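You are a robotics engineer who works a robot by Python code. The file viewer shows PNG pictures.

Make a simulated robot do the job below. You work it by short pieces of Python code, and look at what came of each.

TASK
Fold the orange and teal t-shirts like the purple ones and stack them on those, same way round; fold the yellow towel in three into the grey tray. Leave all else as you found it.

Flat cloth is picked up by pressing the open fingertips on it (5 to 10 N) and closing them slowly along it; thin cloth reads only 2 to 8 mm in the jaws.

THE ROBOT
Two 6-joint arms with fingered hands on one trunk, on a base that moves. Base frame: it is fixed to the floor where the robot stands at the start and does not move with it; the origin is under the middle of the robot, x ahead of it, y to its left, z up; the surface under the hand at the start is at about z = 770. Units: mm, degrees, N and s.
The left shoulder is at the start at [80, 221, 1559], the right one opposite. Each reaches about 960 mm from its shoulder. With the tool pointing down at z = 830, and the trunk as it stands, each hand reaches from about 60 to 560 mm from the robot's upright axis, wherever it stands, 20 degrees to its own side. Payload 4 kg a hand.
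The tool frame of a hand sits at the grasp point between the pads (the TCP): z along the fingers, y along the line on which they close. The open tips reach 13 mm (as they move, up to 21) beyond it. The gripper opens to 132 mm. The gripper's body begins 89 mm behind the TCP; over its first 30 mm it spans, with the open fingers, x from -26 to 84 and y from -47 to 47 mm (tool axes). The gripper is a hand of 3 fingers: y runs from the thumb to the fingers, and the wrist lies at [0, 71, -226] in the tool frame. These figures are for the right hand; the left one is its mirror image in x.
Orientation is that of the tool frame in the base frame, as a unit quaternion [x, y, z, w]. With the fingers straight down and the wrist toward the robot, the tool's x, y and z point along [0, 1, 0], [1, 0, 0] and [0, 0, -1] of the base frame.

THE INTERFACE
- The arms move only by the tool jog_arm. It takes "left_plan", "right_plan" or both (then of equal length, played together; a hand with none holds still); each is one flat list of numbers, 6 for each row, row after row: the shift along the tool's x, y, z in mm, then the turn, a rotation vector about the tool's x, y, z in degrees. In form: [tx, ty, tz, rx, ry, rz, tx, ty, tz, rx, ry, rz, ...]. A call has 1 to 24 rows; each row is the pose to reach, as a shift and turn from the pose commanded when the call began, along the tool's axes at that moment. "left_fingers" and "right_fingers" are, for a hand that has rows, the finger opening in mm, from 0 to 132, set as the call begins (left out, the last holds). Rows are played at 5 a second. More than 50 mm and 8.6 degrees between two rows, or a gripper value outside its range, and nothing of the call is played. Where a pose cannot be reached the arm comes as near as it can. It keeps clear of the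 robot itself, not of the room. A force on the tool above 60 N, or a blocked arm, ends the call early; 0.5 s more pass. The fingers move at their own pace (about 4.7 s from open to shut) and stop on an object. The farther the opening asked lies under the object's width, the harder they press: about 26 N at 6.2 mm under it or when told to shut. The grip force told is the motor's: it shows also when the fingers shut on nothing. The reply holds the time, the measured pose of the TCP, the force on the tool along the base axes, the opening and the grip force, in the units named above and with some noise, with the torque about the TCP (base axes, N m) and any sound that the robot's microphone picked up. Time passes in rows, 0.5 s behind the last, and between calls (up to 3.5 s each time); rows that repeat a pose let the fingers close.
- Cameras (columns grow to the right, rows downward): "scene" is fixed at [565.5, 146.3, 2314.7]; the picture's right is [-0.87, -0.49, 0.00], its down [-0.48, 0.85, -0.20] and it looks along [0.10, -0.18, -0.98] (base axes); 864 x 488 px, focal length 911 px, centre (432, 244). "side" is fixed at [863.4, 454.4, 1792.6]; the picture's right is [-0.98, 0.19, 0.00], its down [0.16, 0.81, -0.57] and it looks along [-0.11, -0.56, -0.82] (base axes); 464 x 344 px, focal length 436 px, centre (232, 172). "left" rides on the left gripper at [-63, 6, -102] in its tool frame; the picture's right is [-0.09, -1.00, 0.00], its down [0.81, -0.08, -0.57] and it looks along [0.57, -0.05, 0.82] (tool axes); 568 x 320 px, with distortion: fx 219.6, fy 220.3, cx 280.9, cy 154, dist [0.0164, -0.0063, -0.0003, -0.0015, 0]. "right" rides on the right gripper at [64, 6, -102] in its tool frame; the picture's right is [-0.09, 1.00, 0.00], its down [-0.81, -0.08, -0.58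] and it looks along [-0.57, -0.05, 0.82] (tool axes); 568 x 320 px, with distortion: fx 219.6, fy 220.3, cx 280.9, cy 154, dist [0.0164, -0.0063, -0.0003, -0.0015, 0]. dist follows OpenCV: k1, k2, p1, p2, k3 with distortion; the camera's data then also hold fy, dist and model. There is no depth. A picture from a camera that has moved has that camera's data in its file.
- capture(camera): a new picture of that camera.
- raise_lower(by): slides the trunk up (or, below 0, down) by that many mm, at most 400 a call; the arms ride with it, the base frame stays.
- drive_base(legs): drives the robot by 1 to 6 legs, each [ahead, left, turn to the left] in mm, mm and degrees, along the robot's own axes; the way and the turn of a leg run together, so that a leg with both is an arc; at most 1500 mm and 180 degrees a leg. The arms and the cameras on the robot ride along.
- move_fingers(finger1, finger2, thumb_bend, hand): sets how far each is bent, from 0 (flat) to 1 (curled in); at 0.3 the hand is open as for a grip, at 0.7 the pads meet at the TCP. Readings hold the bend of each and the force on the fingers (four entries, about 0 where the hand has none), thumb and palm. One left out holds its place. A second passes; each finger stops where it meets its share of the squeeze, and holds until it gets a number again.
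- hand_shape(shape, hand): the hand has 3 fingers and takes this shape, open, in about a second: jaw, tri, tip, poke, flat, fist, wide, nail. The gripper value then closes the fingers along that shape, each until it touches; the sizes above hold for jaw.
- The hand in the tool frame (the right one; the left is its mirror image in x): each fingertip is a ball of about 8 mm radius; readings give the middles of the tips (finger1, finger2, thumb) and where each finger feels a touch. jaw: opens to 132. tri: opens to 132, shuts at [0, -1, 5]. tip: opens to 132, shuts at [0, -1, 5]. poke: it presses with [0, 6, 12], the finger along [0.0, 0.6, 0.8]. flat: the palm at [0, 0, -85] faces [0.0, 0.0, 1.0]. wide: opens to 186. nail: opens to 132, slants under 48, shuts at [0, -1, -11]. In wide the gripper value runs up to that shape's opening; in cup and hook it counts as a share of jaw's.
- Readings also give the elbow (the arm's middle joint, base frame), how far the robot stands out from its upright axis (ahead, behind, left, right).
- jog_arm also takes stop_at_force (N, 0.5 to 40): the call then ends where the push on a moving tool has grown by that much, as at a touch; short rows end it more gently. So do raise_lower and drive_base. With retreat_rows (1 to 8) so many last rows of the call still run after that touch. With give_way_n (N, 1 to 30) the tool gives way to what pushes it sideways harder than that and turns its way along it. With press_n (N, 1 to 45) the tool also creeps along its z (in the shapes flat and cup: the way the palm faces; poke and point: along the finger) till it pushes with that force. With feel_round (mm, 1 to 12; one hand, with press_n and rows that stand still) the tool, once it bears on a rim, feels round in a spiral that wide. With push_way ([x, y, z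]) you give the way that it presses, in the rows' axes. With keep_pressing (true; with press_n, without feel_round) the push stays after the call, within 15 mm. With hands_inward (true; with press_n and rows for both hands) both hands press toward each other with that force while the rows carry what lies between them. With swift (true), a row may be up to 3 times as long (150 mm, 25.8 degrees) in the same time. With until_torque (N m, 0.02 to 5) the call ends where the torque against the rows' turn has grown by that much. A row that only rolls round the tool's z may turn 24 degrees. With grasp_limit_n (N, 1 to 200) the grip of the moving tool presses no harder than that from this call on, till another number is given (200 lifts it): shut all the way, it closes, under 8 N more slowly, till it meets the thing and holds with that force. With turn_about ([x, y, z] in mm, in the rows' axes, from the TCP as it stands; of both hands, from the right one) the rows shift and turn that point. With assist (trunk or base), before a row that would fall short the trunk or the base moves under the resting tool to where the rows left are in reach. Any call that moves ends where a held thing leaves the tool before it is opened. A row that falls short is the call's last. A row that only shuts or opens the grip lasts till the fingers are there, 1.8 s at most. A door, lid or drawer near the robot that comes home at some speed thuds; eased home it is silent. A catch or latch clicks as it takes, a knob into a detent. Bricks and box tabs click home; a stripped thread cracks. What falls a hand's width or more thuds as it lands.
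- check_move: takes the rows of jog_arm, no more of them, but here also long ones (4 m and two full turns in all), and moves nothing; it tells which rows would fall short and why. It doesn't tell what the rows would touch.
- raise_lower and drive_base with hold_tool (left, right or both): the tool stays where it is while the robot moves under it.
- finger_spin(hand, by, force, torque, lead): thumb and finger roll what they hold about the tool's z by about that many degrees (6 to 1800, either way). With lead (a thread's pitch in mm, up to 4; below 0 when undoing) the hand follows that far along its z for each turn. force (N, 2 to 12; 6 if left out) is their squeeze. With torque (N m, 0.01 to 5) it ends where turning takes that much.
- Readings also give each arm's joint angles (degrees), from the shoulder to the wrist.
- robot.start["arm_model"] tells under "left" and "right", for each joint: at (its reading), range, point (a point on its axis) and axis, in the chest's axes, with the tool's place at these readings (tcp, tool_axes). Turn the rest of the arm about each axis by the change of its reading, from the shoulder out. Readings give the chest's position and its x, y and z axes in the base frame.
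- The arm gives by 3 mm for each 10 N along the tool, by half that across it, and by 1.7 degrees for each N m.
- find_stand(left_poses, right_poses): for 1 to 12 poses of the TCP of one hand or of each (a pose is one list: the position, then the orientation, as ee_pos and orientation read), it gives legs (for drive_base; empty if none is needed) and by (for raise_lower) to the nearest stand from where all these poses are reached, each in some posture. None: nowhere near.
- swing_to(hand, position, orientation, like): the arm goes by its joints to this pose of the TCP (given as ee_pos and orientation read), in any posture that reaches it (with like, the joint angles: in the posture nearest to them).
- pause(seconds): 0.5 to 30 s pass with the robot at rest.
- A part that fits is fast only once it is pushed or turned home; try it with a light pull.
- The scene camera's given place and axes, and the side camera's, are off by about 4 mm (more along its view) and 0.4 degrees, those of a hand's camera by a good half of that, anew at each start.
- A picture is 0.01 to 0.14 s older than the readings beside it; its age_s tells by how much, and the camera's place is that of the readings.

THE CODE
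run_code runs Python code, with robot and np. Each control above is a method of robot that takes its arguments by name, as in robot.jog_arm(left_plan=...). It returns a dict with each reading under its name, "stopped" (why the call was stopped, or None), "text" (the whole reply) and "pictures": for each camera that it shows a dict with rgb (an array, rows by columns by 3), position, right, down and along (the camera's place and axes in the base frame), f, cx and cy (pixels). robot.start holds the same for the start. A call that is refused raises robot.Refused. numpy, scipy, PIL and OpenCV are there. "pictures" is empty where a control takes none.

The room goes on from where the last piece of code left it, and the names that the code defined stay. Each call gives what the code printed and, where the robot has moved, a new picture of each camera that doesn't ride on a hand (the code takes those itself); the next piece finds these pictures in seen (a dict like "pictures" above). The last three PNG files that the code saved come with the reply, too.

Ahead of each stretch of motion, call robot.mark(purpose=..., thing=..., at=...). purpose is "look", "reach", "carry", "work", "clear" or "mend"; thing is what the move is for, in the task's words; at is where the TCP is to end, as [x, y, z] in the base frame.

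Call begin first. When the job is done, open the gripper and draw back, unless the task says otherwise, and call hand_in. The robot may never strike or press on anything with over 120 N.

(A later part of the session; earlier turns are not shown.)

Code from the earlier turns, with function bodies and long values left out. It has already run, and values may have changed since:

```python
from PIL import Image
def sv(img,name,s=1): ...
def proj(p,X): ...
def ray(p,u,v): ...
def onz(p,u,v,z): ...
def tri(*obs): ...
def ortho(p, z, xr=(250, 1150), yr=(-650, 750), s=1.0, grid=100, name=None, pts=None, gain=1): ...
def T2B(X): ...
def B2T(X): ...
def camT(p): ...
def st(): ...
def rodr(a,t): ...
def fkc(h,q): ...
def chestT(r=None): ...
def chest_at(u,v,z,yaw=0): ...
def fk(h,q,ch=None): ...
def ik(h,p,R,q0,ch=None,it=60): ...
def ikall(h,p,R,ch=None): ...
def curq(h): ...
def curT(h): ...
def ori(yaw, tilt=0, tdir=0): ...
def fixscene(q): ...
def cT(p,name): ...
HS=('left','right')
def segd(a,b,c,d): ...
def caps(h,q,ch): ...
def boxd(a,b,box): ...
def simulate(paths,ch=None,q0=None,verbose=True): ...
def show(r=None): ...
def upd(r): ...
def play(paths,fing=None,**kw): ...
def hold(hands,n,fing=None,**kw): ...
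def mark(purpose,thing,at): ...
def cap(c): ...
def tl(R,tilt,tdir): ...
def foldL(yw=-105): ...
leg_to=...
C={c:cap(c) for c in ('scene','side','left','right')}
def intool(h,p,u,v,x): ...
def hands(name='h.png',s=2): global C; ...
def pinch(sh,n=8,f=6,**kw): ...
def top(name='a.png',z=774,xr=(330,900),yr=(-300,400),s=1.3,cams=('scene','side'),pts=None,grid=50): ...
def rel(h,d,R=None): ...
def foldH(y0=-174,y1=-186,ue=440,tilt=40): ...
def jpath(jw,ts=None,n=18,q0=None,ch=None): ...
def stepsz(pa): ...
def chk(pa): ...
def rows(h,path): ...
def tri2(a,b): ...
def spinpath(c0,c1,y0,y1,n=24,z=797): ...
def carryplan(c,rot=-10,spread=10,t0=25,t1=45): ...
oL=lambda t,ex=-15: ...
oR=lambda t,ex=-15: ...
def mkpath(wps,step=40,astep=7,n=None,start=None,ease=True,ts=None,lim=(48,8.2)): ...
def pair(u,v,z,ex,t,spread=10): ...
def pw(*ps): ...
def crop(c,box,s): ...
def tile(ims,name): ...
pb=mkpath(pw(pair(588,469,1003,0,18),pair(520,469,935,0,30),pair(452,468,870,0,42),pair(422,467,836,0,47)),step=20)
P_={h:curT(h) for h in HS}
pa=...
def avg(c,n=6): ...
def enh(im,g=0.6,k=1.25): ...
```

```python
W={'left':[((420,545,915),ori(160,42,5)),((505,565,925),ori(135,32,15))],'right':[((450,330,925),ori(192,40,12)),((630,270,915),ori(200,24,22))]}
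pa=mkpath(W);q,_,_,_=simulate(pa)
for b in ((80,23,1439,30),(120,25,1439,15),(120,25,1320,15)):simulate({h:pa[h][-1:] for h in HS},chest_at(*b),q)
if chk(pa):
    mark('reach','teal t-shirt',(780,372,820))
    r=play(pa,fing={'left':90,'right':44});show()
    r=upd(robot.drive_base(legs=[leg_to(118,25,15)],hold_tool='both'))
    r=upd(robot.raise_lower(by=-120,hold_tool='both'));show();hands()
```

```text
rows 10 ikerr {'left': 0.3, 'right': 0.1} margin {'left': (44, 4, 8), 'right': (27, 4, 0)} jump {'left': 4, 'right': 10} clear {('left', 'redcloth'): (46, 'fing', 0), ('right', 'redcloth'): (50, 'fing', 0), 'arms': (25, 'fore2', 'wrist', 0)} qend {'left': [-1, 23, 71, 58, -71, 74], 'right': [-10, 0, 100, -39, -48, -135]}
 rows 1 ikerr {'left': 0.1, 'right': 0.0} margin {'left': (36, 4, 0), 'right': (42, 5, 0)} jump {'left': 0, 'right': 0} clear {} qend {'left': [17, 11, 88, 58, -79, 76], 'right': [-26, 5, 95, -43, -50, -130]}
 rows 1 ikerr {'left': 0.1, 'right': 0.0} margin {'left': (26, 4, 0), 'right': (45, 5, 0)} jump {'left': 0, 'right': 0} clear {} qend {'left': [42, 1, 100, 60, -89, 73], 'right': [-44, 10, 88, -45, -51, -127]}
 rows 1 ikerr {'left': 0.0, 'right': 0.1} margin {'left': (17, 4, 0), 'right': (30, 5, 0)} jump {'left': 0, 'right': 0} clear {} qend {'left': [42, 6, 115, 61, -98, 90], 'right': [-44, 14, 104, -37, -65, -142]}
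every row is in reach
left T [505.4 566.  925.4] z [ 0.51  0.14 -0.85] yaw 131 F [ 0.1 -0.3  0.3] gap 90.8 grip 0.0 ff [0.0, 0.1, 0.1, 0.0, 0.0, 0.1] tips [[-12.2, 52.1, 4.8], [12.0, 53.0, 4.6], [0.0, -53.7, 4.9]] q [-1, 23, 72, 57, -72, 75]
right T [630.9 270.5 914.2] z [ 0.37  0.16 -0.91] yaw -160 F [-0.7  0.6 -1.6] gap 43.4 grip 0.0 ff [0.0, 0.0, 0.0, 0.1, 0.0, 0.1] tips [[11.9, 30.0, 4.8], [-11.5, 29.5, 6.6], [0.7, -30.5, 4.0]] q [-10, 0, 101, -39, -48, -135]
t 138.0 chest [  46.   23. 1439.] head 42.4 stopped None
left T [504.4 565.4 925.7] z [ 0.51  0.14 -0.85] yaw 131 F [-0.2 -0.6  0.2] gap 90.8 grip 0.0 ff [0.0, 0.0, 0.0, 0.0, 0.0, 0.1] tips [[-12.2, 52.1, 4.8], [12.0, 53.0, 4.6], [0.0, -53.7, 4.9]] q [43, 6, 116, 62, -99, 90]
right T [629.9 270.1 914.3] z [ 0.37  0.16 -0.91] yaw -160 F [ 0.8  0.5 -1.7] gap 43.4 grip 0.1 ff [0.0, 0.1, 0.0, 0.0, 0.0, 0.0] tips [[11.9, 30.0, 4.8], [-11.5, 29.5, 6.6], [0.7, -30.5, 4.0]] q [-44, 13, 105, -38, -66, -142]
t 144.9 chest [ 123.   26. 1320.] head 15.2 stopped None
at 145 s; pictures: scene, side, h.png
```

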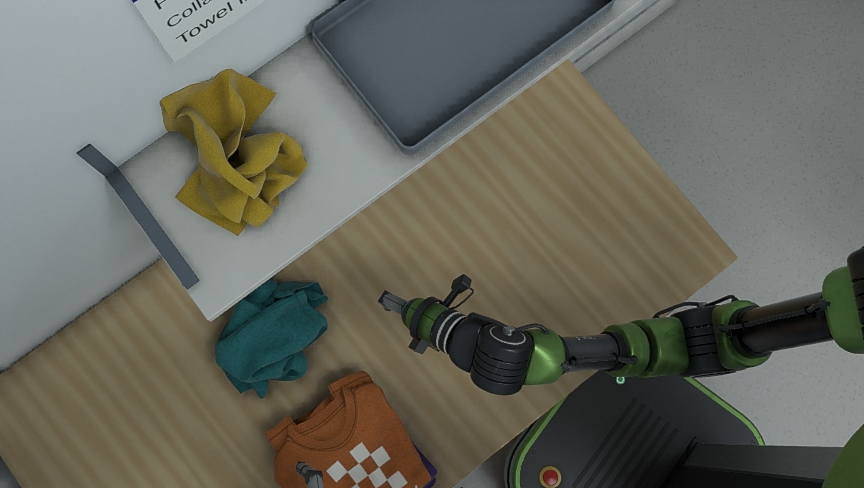

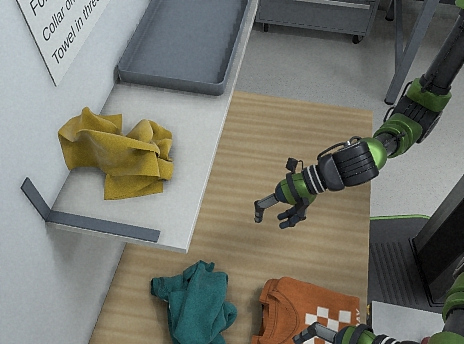

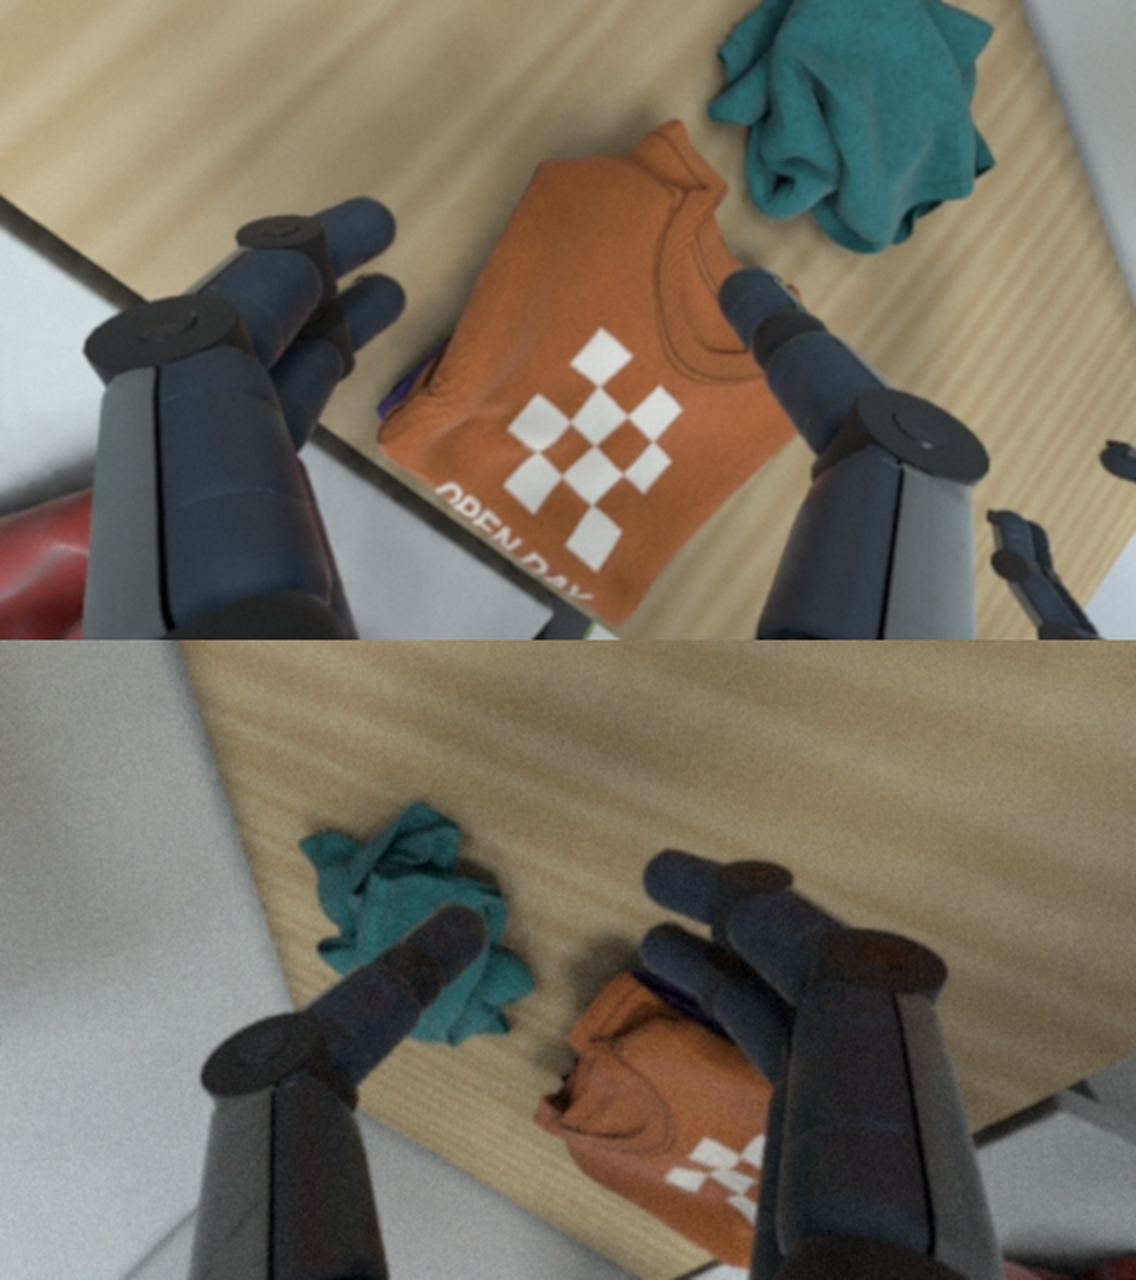

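```python
for c in ('left','right'):C[c]=avg(c,8)
tile([enh(crop('left',(345,0,505,135),5)),enh(crop('right',(140,70,280,210),5))],'a.png')
top('b.png',s=2.2,xr=(350,700),yr=(300,620),z=838,cams=('left','scene'))
print('bulge tip',tri((C['left'],540/2,163/2),(C['scene'],274,457)))
print('print corner',tri((C['left'],601/2,327/2),(C['scene'],326,470)))
```

```text
bulge tip (array([598.2, 580.1, 690.4]), [1.5, 1.5])
print corner (array([520.2, 507.8, 833.9]), [0.8, 0.8])
at 145 s; pictures: a.png, b.png
```

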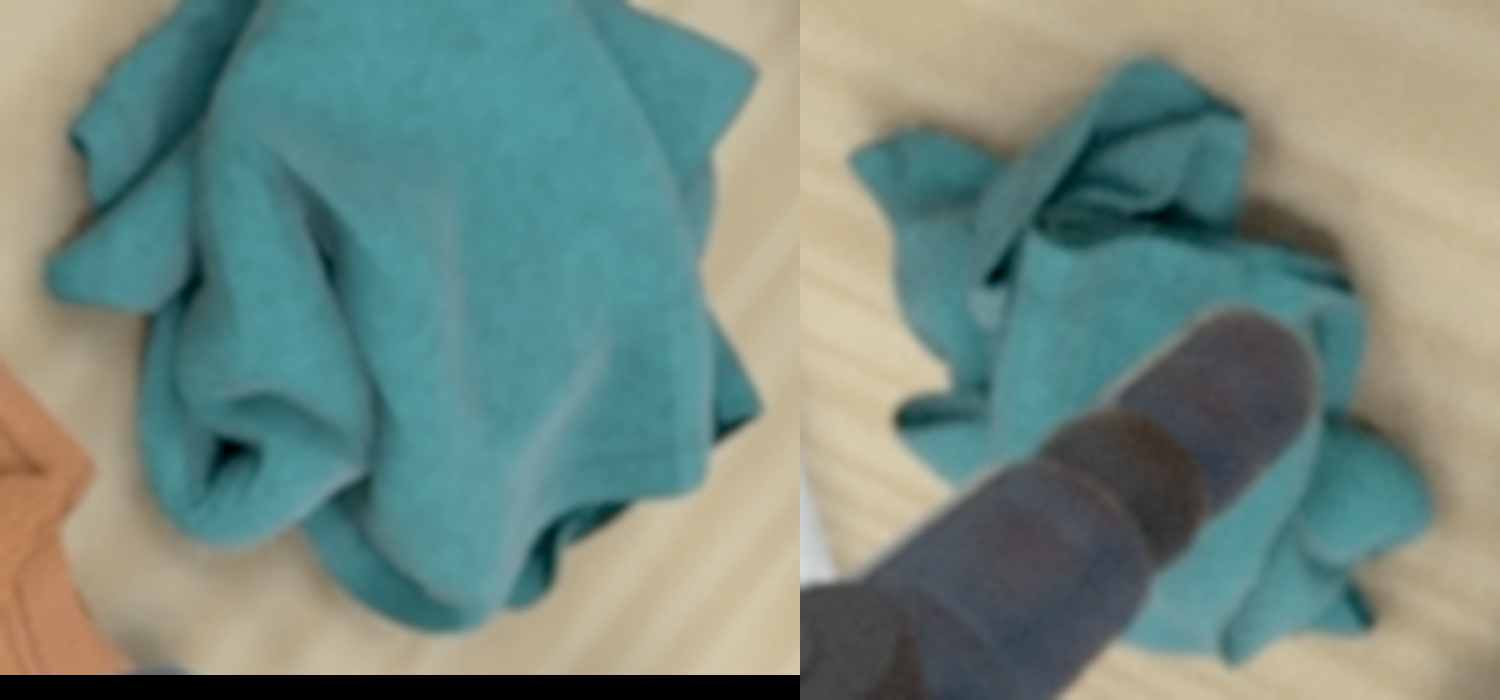

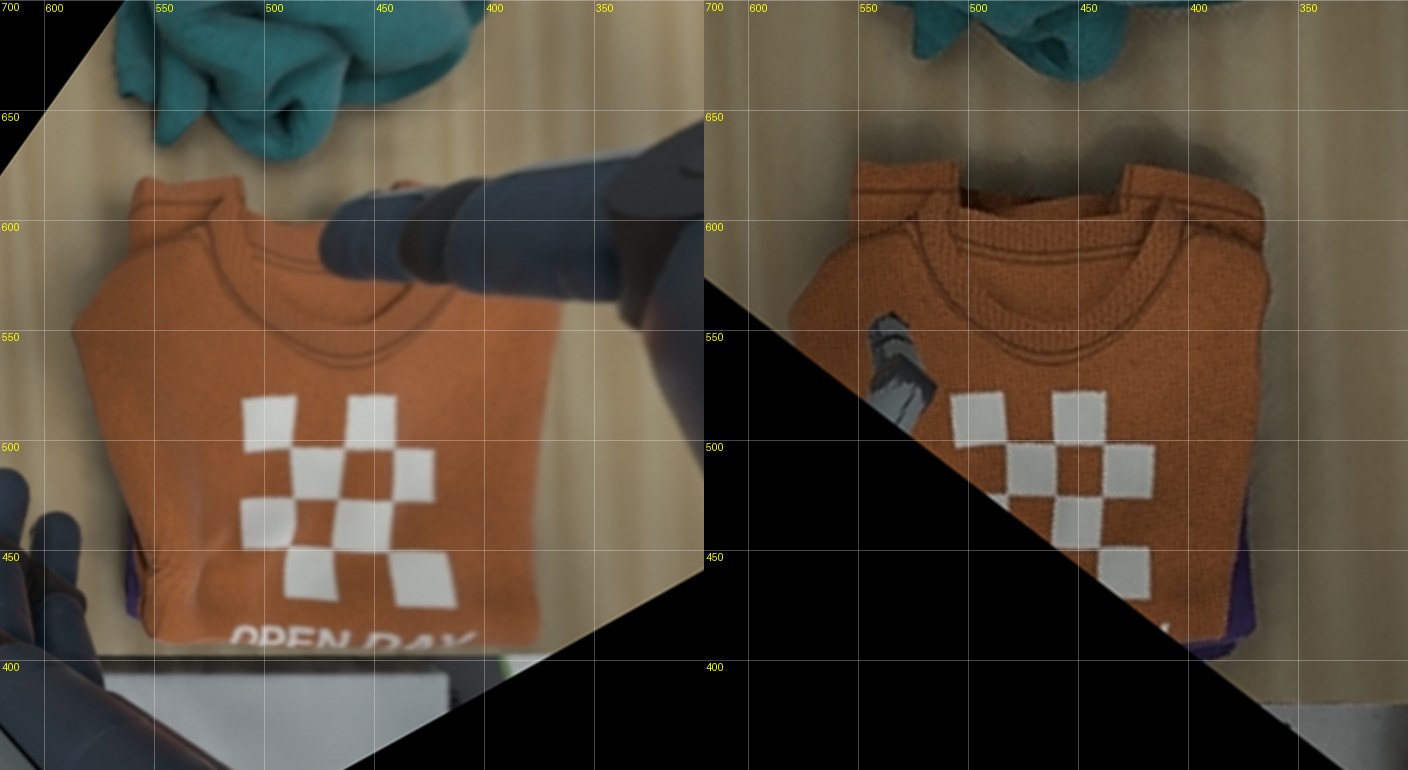

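```python
def tipw(h):
    p,R=curT(h);return np.array([p+R@np.array(t) for t in st()[h+'_fingertips']]).round(1)
Rt=tl(ori(103,10,-77),5,13)
def tcp_for_thumb(th,R,op): return np.array(th,float)-R@np.array([0,-(op/2+8.5),4])
th=(566,505,838);p1=tcp_for_thumb(th,Rt,90);p2=tcp_for_thumb(th,Rt,50)
print(p1,p1+Rt@np.array([0,53,5]),p2,p2+Rt@np.array([0,33,5]))
pa=mkpath({'left':[(p1+[-5,3,40],tl(Rt,6,30)),(p1,Rt)]},step=20);q,e,m,w=simulate(pa);chk(pa)
```

```text
[554.44611891 557.11854469 832.66941547] [544.09987852 607.40659654 818.59578228] [558.58185894 537.85911066 836.12916335] [552.37135856 568.88772848 825.51527804]
 rows 9 ikerr {'left': 39.1} margin {'left': (0, 4, 4)} jump {'left': 6} clear {} qend {'left': [32, 27, 75, 51, -115, 74]}
left hand would fall short: row 5, 6, 7, 8, 9 (row 5: joint 5 at its end (1 is at the shoulder); short by 10.0 mm and 6.0 degrees; the last pose is in reach with the trunk moved by 100.0 mm; with assist the robot looks for a place from which the rows are in reach)
at 145 s; pictures: scene, side
```

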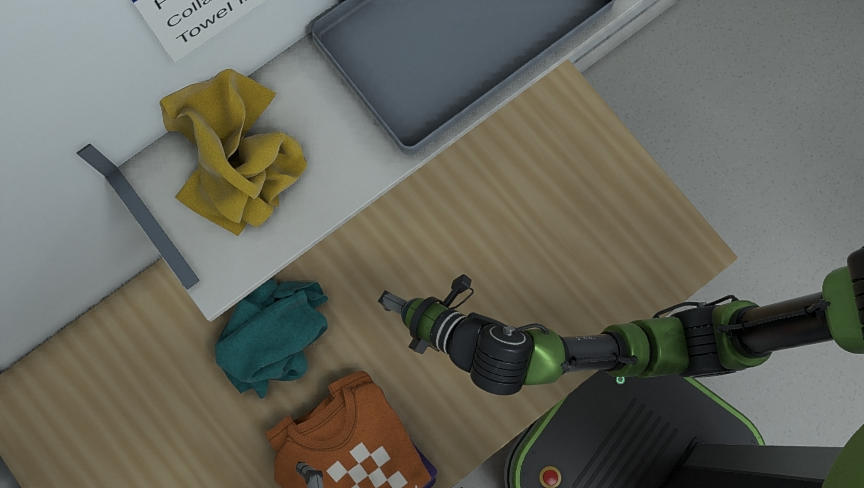

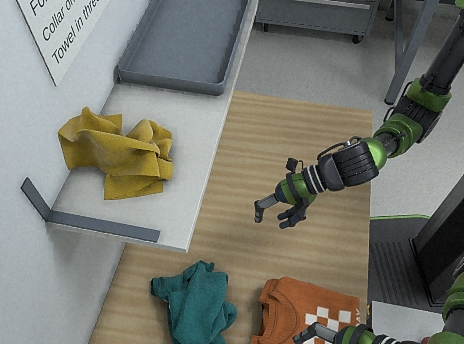

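```python
Rt=tl(ori(106,10,-74),18,16)
th=(570,506,838);p1=tcp_for_thumb(th,Rt,90);p2=tcp_for_thumb(th,Rt,50)
print(p1,p1+Rt@np.array([0,53,5]),p2,p2+Rt@np.array([0,33,5]))
pa=mkpath({'left':[(p1+[-8,3,40],tl(Rt,4,30)),(p1,Rt)]},step=20);q,e,m,w=simulate(pa)
if chk(pa):
    mark('mend','orange t-shirt',p2)
    r=play(pa);show();print(tipw('left'));hands()
```

```text
[556.87545806 557.76966238 832.91094747] [546.92442618 608.31125174 819.47499908] [561.27282353 538.54068764 836.21393209] [555.71915712 569.85330227 826.08096831]
 rows 9 ikerr {'left': 8.6} margin {'left': (0, 4, 5)} jump {'left': 5} clear {} qend {'left': [35, 20, 85, 55, -114, 68]}
left hand would fall short: row 6, 7 (row 6: joint 5 at its end (1 is at the shoulder); short by 6.0 mm and 3.0 degrees; another posture of the arm reaches the last pose; with assist the robot looks for a place from which the rows are in reach)
at 145 s; pictures: scene, side
```

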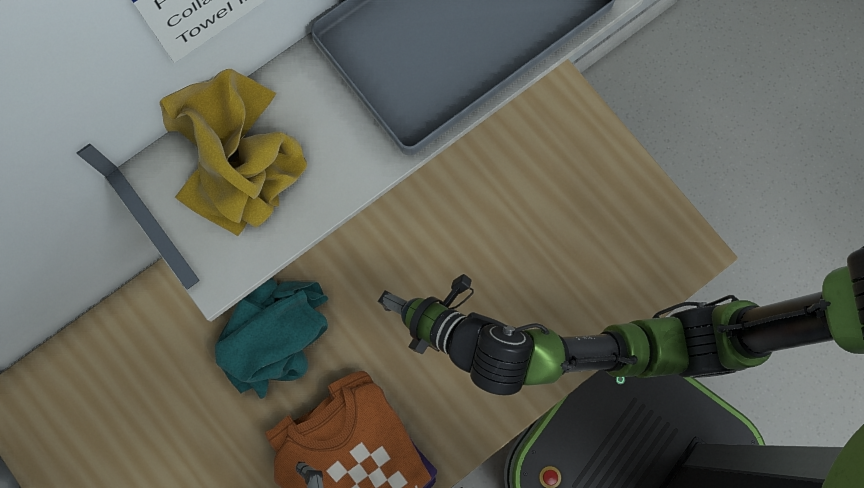

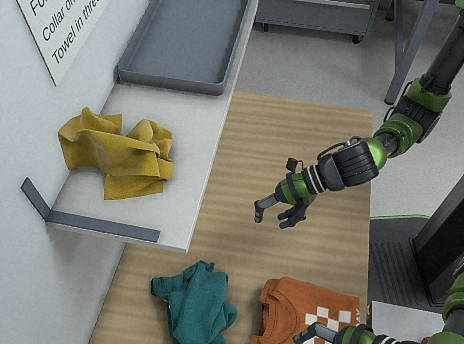

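```python
Rt=tl(ori(110,10,-70),23,20)
th=(574,508,838);p1=tcp_for_thumb(th,Rt,90);p2=tcp_for_thumb(th,Rt,50)
print(p1,p1+Rt@np.array([0,53,5]),p2,p2+Rt@np.array([0,33,5]))
pa=mkpath({'left':[(p1+[-8,3,40],tl(Rt,7,45)),(p1,Rt)]},step=20);q,e,m,w=simulate(pa)
if chk(pa):
    mark('mend','orange t-shirt',p2)
    r=play(pa);show();print(tipw('left'));hands()
```

```text
[557.70703837 558.87757993 833.07442778] [545.33943197 608.99673429 820.07009471] [563.16836198 539.90512875 836.27130759] [556.26207921 571.05183192 826.46385433]
 rows 8 ikerr {'left': 0.2} margin {'left': (5, 4, 4)} jump {'left': 6} clear {} qend {'left': [36, 17, 89, 56, -109, 66]}
every row is in reach
left T [557.9 558.6 832.8] z [ 0.42 -0.03 -0.91] yaw 106 F [-0.6 -0.7  0.2] gap 90.8 grip 0.1 ff [0.0, 0.1, 0.0, 0.1, 0.0, 0.0] tips [[-12.2, 52.1, 4.8], [12.0, 53.0, 4.6], [0.0, -53.7, 4.9]] q [36, 16, 90, 56, -110, 66]
right T [630.  270.  913.9] z [ 0.37  0.16 -0.91] yaw -160 F [ 0.3  0.7 -1.7] gap 43.4 grip 0.1 ff [0.1, 0.1, 0.0, 0.0, 0.0, 0.0] tips [[11.9, 30.0, 4.8], [-11.5, 29.5, 6.6], [0.7, -30.5, 4.0]] q [-44, 13, 105, -38, -66, -142]
t 147.1 chest [ 124.   26. 1320.] head 15.2 stopped None
[[556.5 611.7 824.9]
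 [535.2 605.  815.5]
 [574.4 507.4 836.9]]
at 147 s; pictures: scene, side, h.png
```

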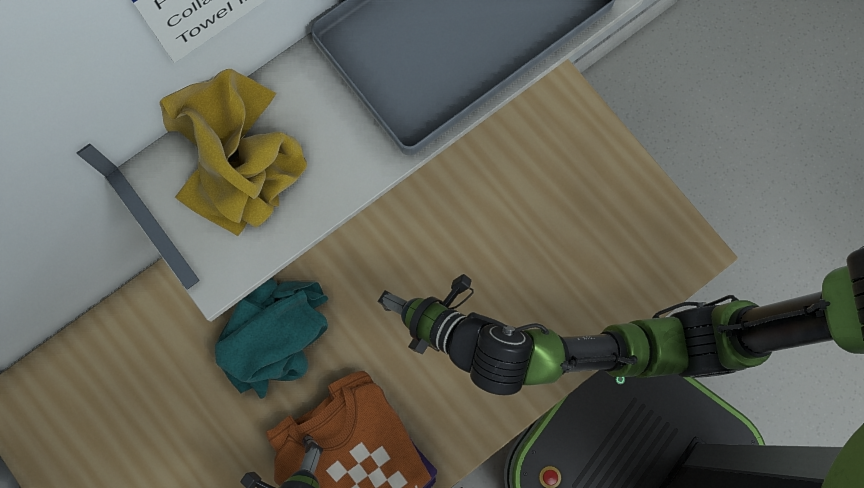

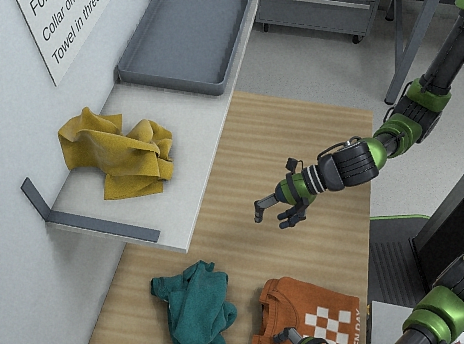

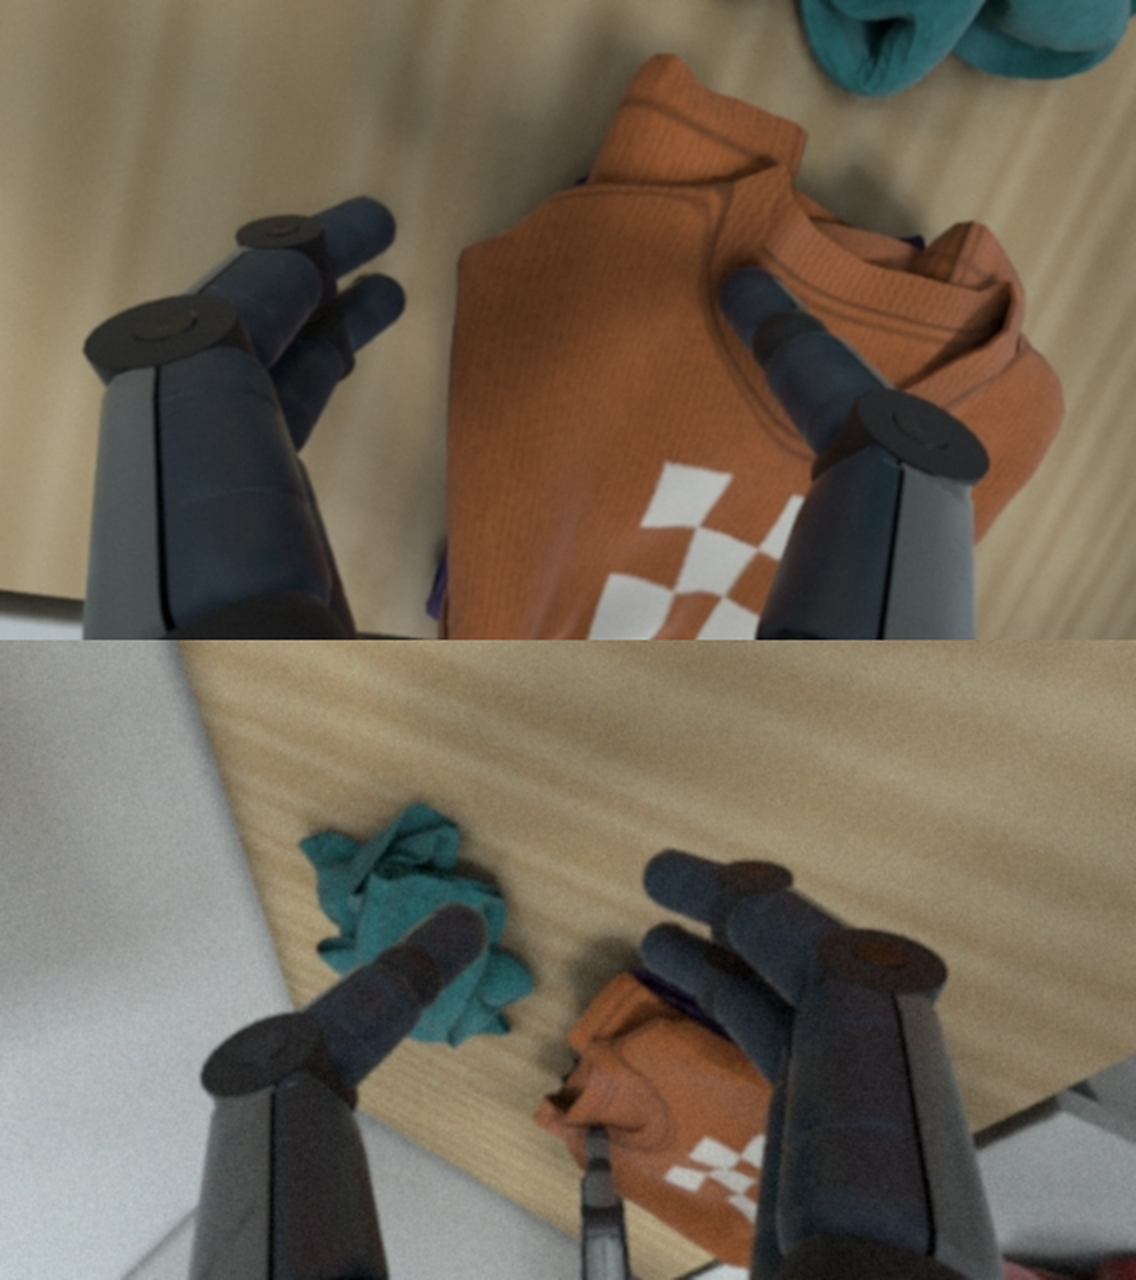

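```python
p2=tcp_for_thumb((574,507,835),Rt,47)
pa=mkpath({'left':[(p2,Rt)]},n=7,ease=False)
r=play(pa,fing={'left':47});show();print(tipw('left'));hands();top('b.png',s=2.2,xr=(350,700),yr=(300,620),z=832,cams=('left','scene'))
```

```text
left T [564.3 536.9 833.6] z [ 0.42 -0.03 -0.91] yaw 106 F [-0.5  0.1  0.3] gap 19.7 grip 0.6 ff [0.0, 0.2, 0.0, 0.0, 0.1, 0.1] tips [[-12.3, 16.1, 4.7], [11.7, 16.1, 4.3], [0.1, -18.2, 2.8]] q [34, 14, 93, 57, -108, 69]
right T [630.  270.2 913.8] z [ 0.37  0.16 -0.91] yaw -160 F [ 0.6  0.1 -2.1] gap 43.4 grip 0.0 ff [0.0, 0.1, 0.0, 0.1, 0.0, 0.1] tips [[11.9, 30.0, 4.8], [-11.5, 29.5, 6.6], [0.7, -30.5, 4.0]] q [-44, 13, 105, -38, -66, -142]
t 149.9 chest [ 124.   26. 1320.] head 15.2 stopped None
[[572.4 555.9 831.5]
 [551.5 548.2 822.5]
 [570.4 519.5 834. ]]
at 150 s; pictures: scene, side, h.png, b.png
```

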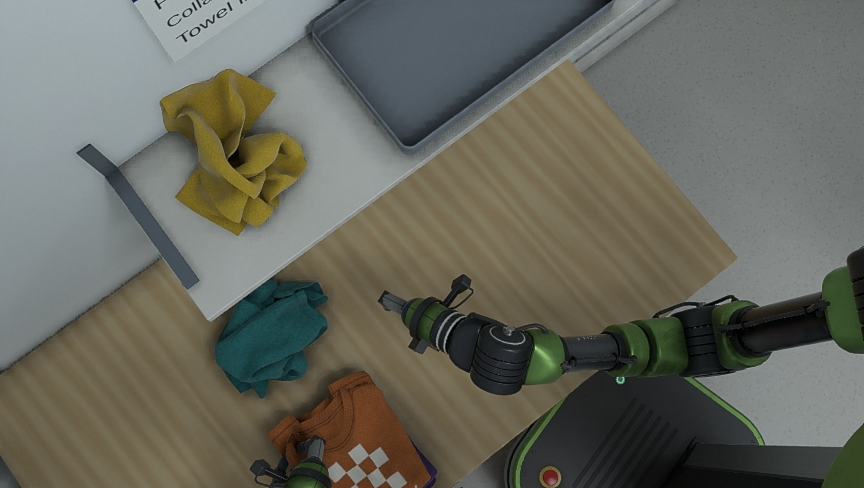

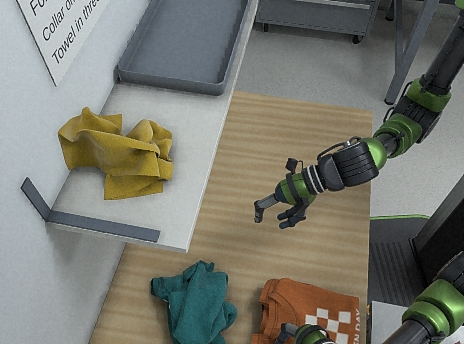

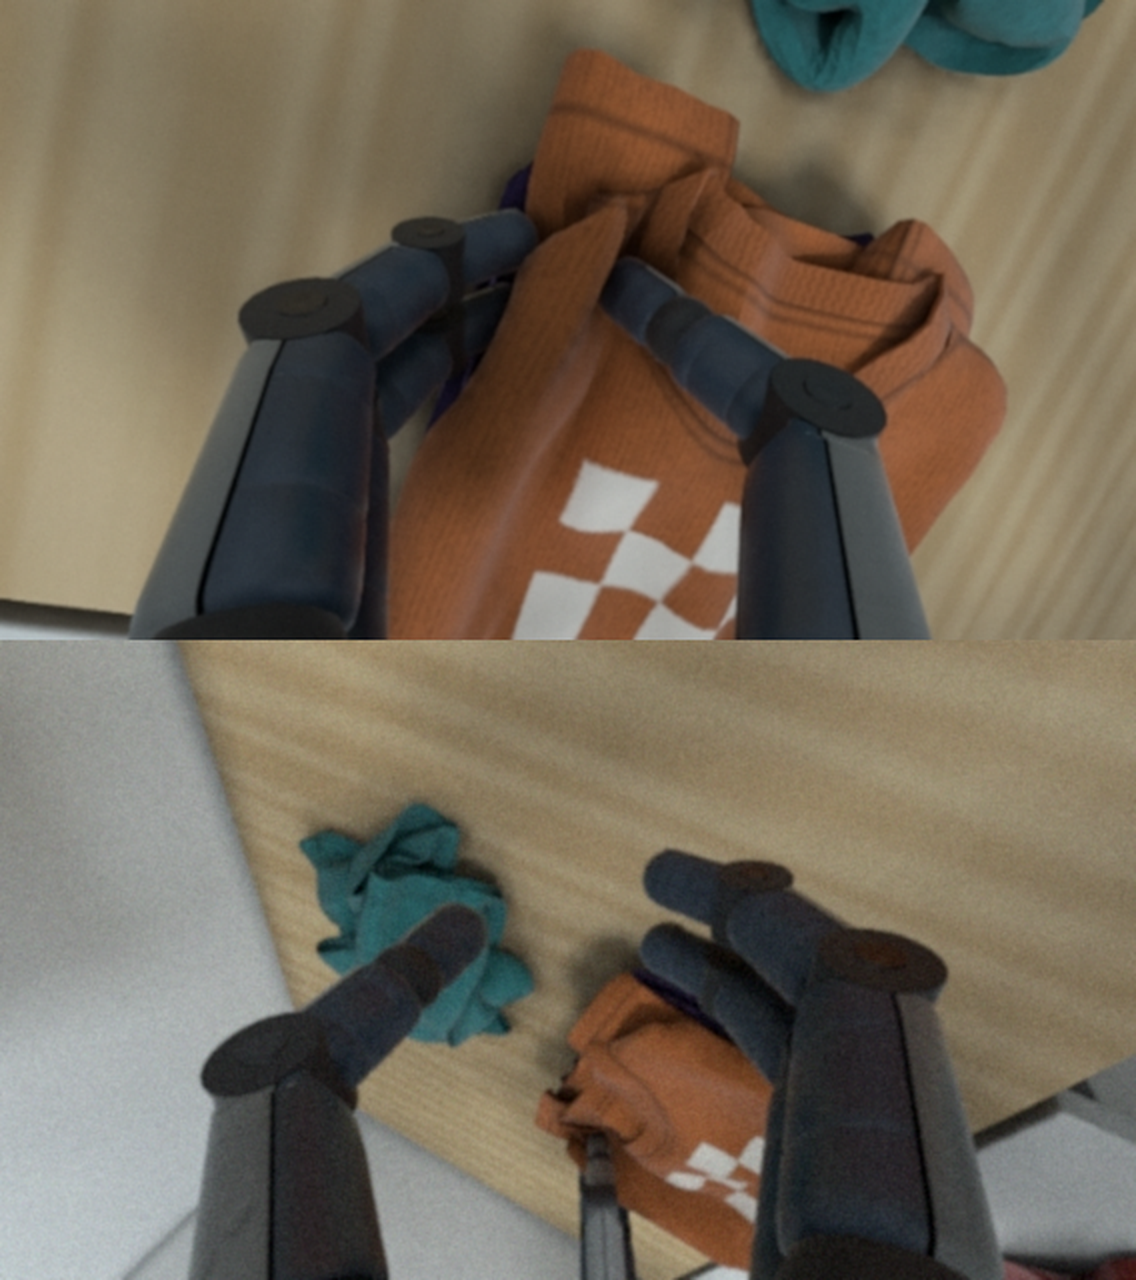

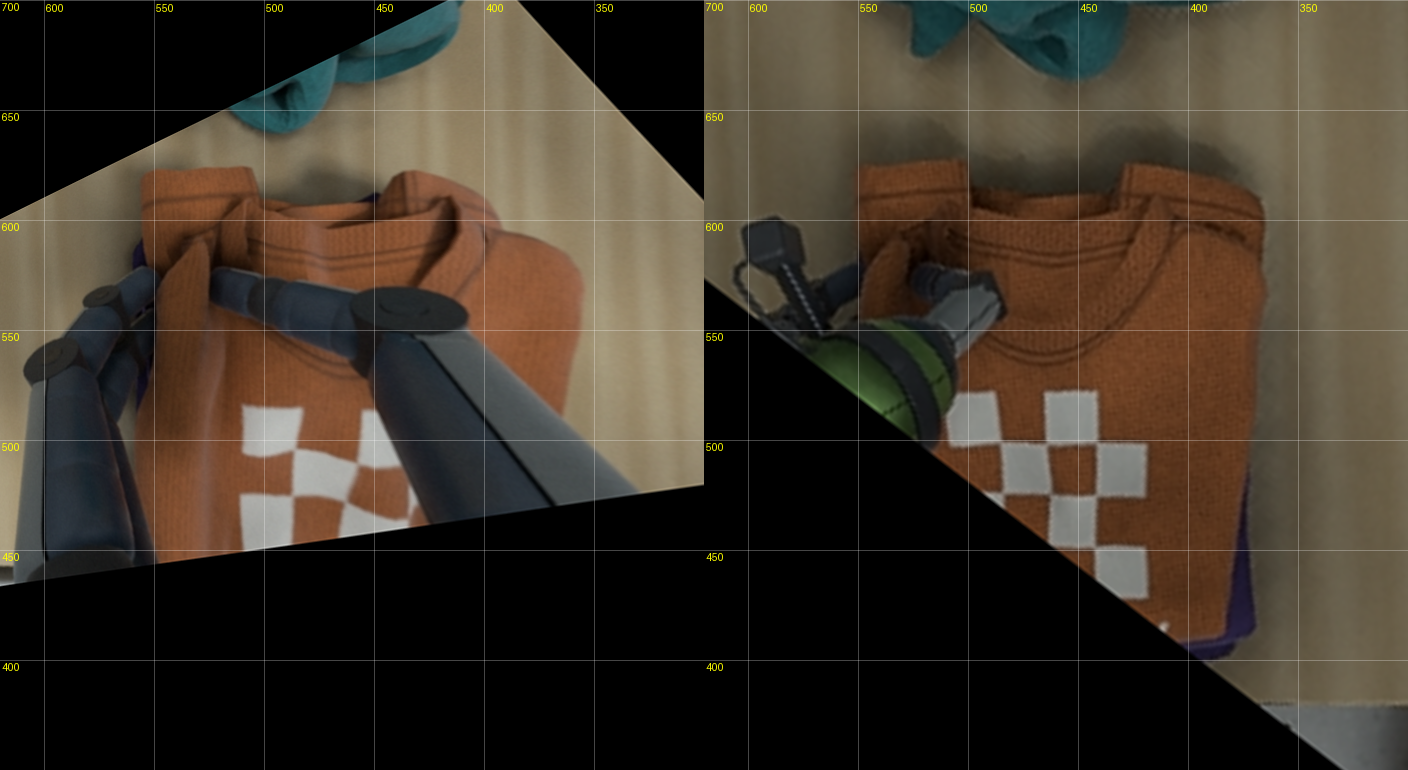

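```python
pa=mkpath({'left':[(tcp_for_thumb((570,521,838),Rt,35),Rt),(tcp_for_thumb((567,538,840),Rt,48),Rt),(tcp_for_thumb((567,542,850),Rt,48),Rt),((575,545,900),tl(Rt,10,30))]},ts=[3,3,1,3],n=11);simulate(pa)
if chk(pa):
    r=play(pa,fing={'left':48});show();hands();top('b.png',s=2.2,xr=(350,700),yr=(300,620),z=832,cams=('left','scene'))
```

```text
rows 11 ikerr {'left': 0.1} margin {'left': (4, 4, 6)} jump {'left': 4} clear {} qend {'left': [34, 14, 101, 60, -108, 69]}
every row is in reach
left T [574.1 545.2 899.7] z [ 0.55  0.04 -0.83] yaw 105 F [ 0.3 -0.4 -0.1] gap 46.8 grip 0.0 ff [0.1, 0.0, 0.0, 0.0, 0.1, 0.1] tips [[-11.8, 31.9, 4.6], [11.2, 32.1, 6.3], [0.2, -31.9, 4.3]] q [35, 14, 102, 60, -108, 69]
right T [629.9 270.1 913.7] z [ 0.37  0.16 -0.91] yaw -160 F [ 0.6  0.2 -1.7] gap 43.4 grip 0.1 ff [0.0, 0.0, 0.1, 0.1, 0.0, 0.0] tips [[11.9, 30.0, 4.8], [-11.5, 29.5, 6.6], [0.7, -30.5, 4.0]] q [-44, 13, 105, -38, -66, -142]
t 152.6 chest [ 124.   26. 1320.] head 15.2 stopped None
at 153 s; pictures: scene, side, h.png, b.png
```

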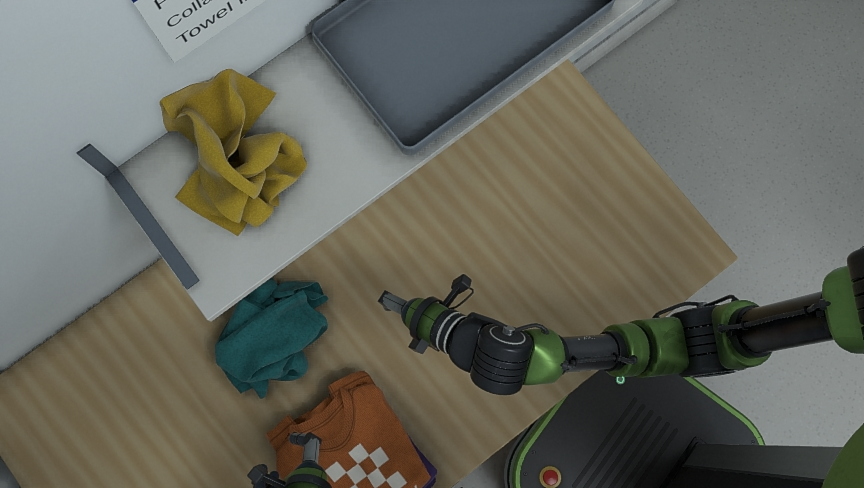

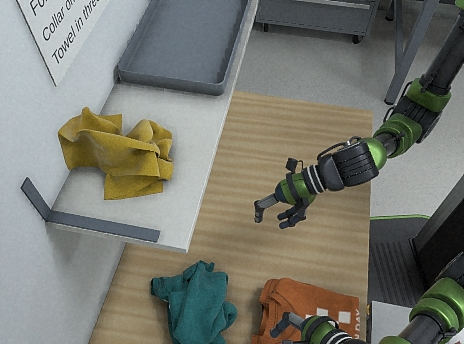

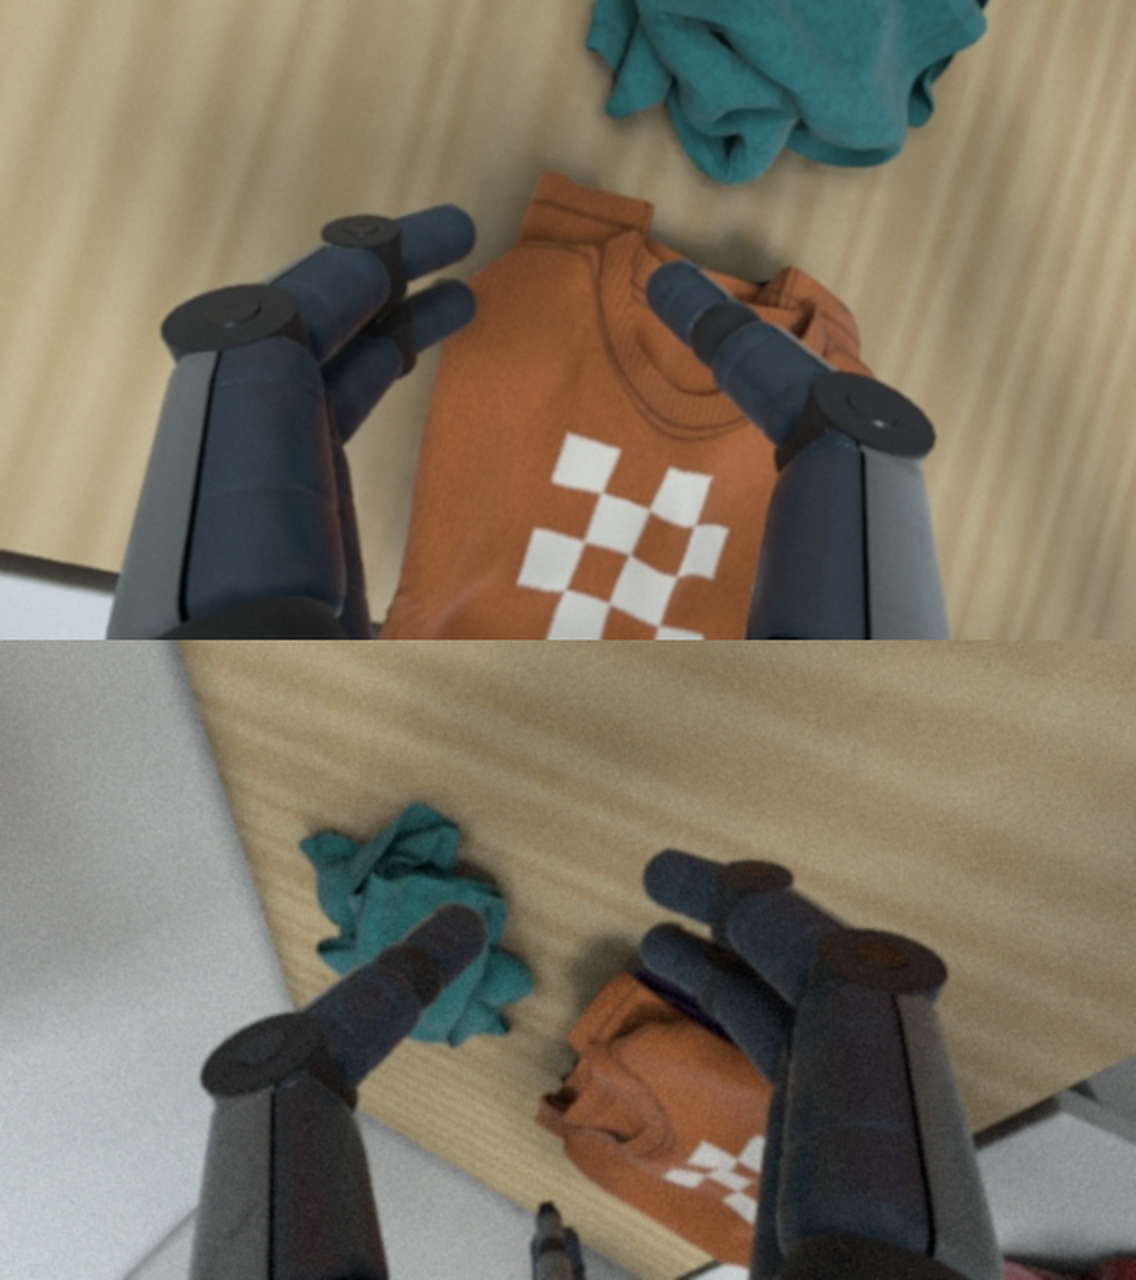

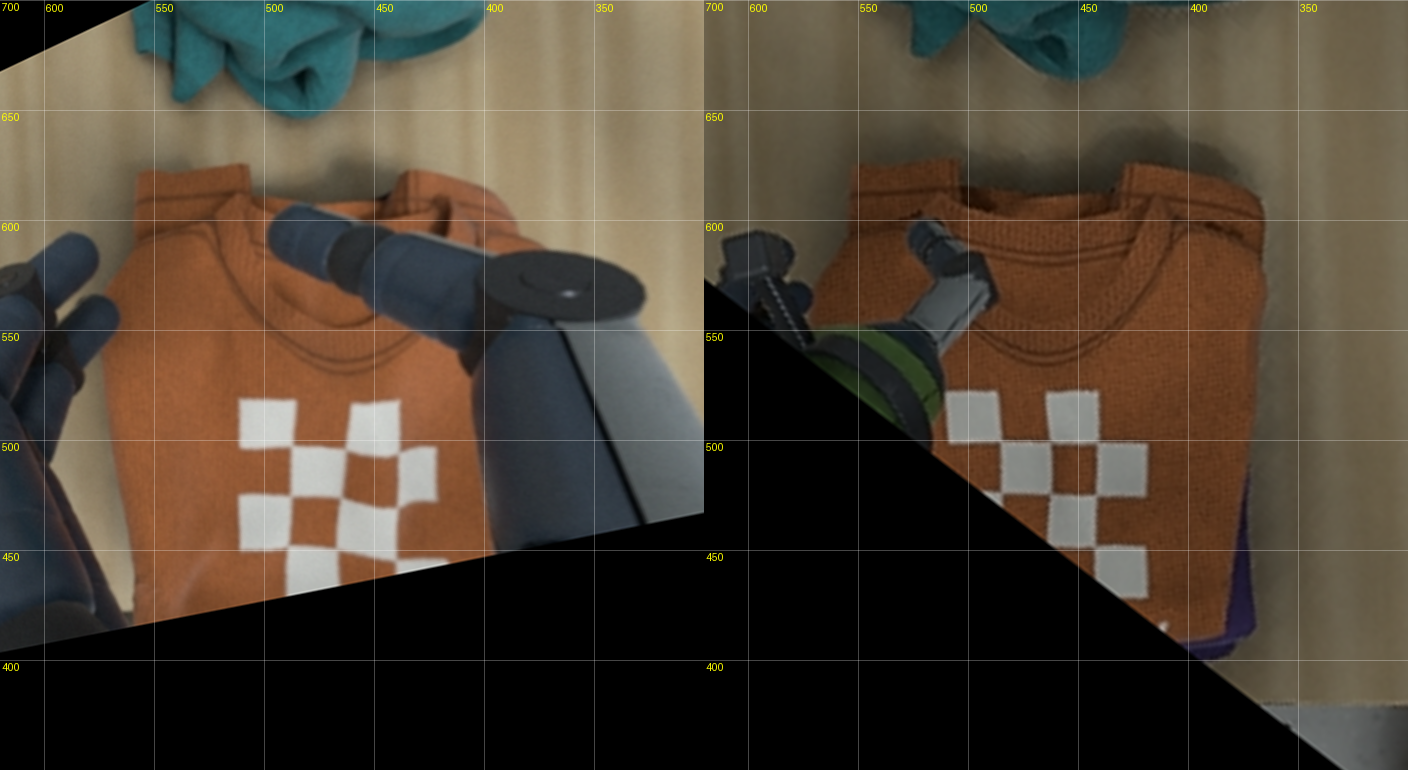

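```python
for c in ('scene','side','right','left'):C[c]=avg(c,5)
print('corner',tri((C['scene'],205+590/6,268+135/6),(C['right'],140+228/5,70+235/5),(C['left'],985/2,25/2)))
print('corner2',tri((C['scene'],205+590/6,268+135/6),(C['right'],140+228/5,70+235/5)))
print('hem near',tri((C['scene'],205+730/6,268+335/6),(C['right'],140+555/5,70+290/5)))
print('lower thing',tri((C['scene'],205+735/6,268+185/6),(C['right'],140+440/5,70+115/5)),tri((C['scene'],205+670/6,268+90/6),(C['right'],140+345/5,70+60/5)))
tile([enh(crop('right',(165,70,265,150),7)),enh(crop('left',(400,0,510,95),6))],'a.png')
```

```text
corner (array([774.4, 370.9, 829.3]), [2.8, 2.3, 2.1])
corner2 (array([773.5, 369.4, 833.1]), [1.8, 1.8])
hem near (array([707.9, 372.7, 794.9]), [5.9, 5.9])
lower thing (array([747.4, 345.6, 784.6]), [1.6, 1.6]) (array([780.7, 344.9, 780. ]), [2.8, 2.8])
at 153 s; pictures: a.png
```

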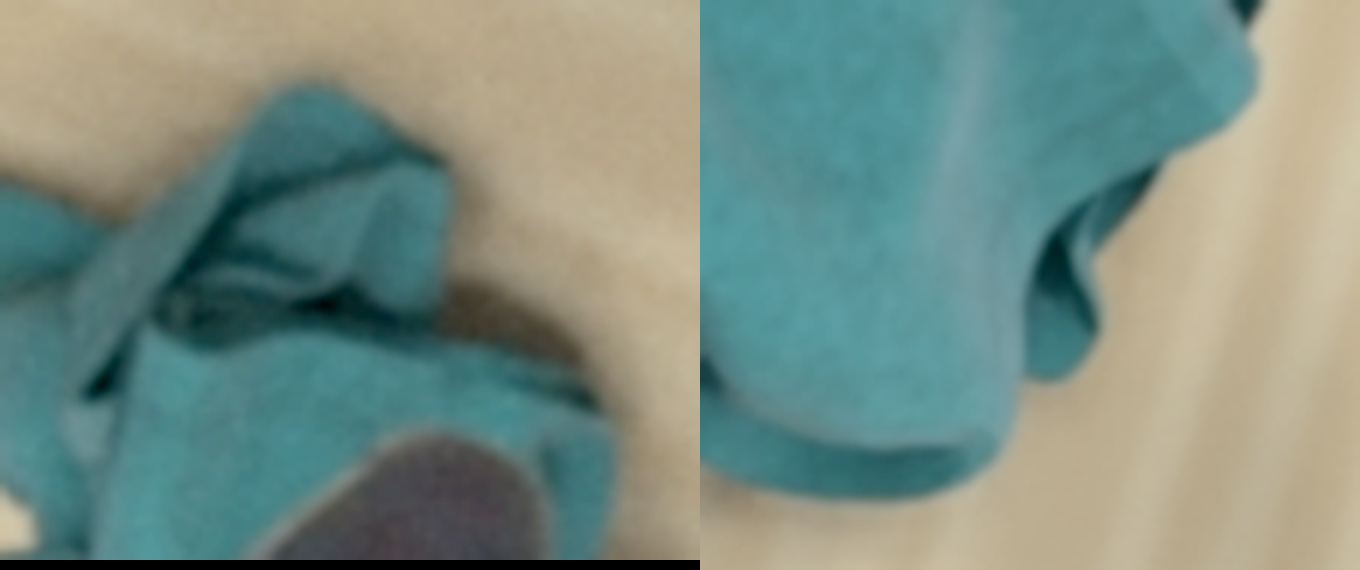

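```python
Rg=ori(252,45,72)
pg=np.array([752,330,850.])
qg,e=ik('right',pg,Rg,[-30,20,70,40,-50,130]);print(qg,e)
jw={'right':[[-35,12,102,-15,-62,-60],[-28,14,96,15,-58,40],qg]}
pa=jpath(jw,ts=[1,1.2,1.3],n=22);print(stepsz(pa));q,e,m,w=simulate(pa);print([p.round().tolist() for p,R in pa['right'][::2]]);ok=chk(pa)
```

```text
[-19.43154568  23.43944639  67.47469896  80.65818295 -37.82628896
  98.06986382] 0.023076385961470776
{'right': (26, np.float64(18.2), 'minz', 850)}
 rows 22 ikerr {'right': 0.0} margin {'right': (36, 5, 0)} jump {'right': 16} clear {} qend {'right': [-19, 23, 67, 81, -38, 98]}
[[624.0, 277.0, 911.0], [619.0, 309.0, 909.0], [627.0, 339.0, 930.0], [651.0, 351.0, 961.0], [691.0, 342.0, 988.0], [732.0, 315.0, 992.0], [758.0, 289.0, 969.0], [766.0, 280.0, 932.0], [761.0, 289.0, 890.0], [751.0, 309.0, 860.0], [750.0, 327.0, 850.0]]
right hand would fall short: row 21 (row 21: the arm is stretched; short by 7.0 mm and 288.0 degrees; another posture of the arm reaches the last pose; with assist the robot looks for a place from which the rows are in reach)
at 153 s; pictures: scene, side
```

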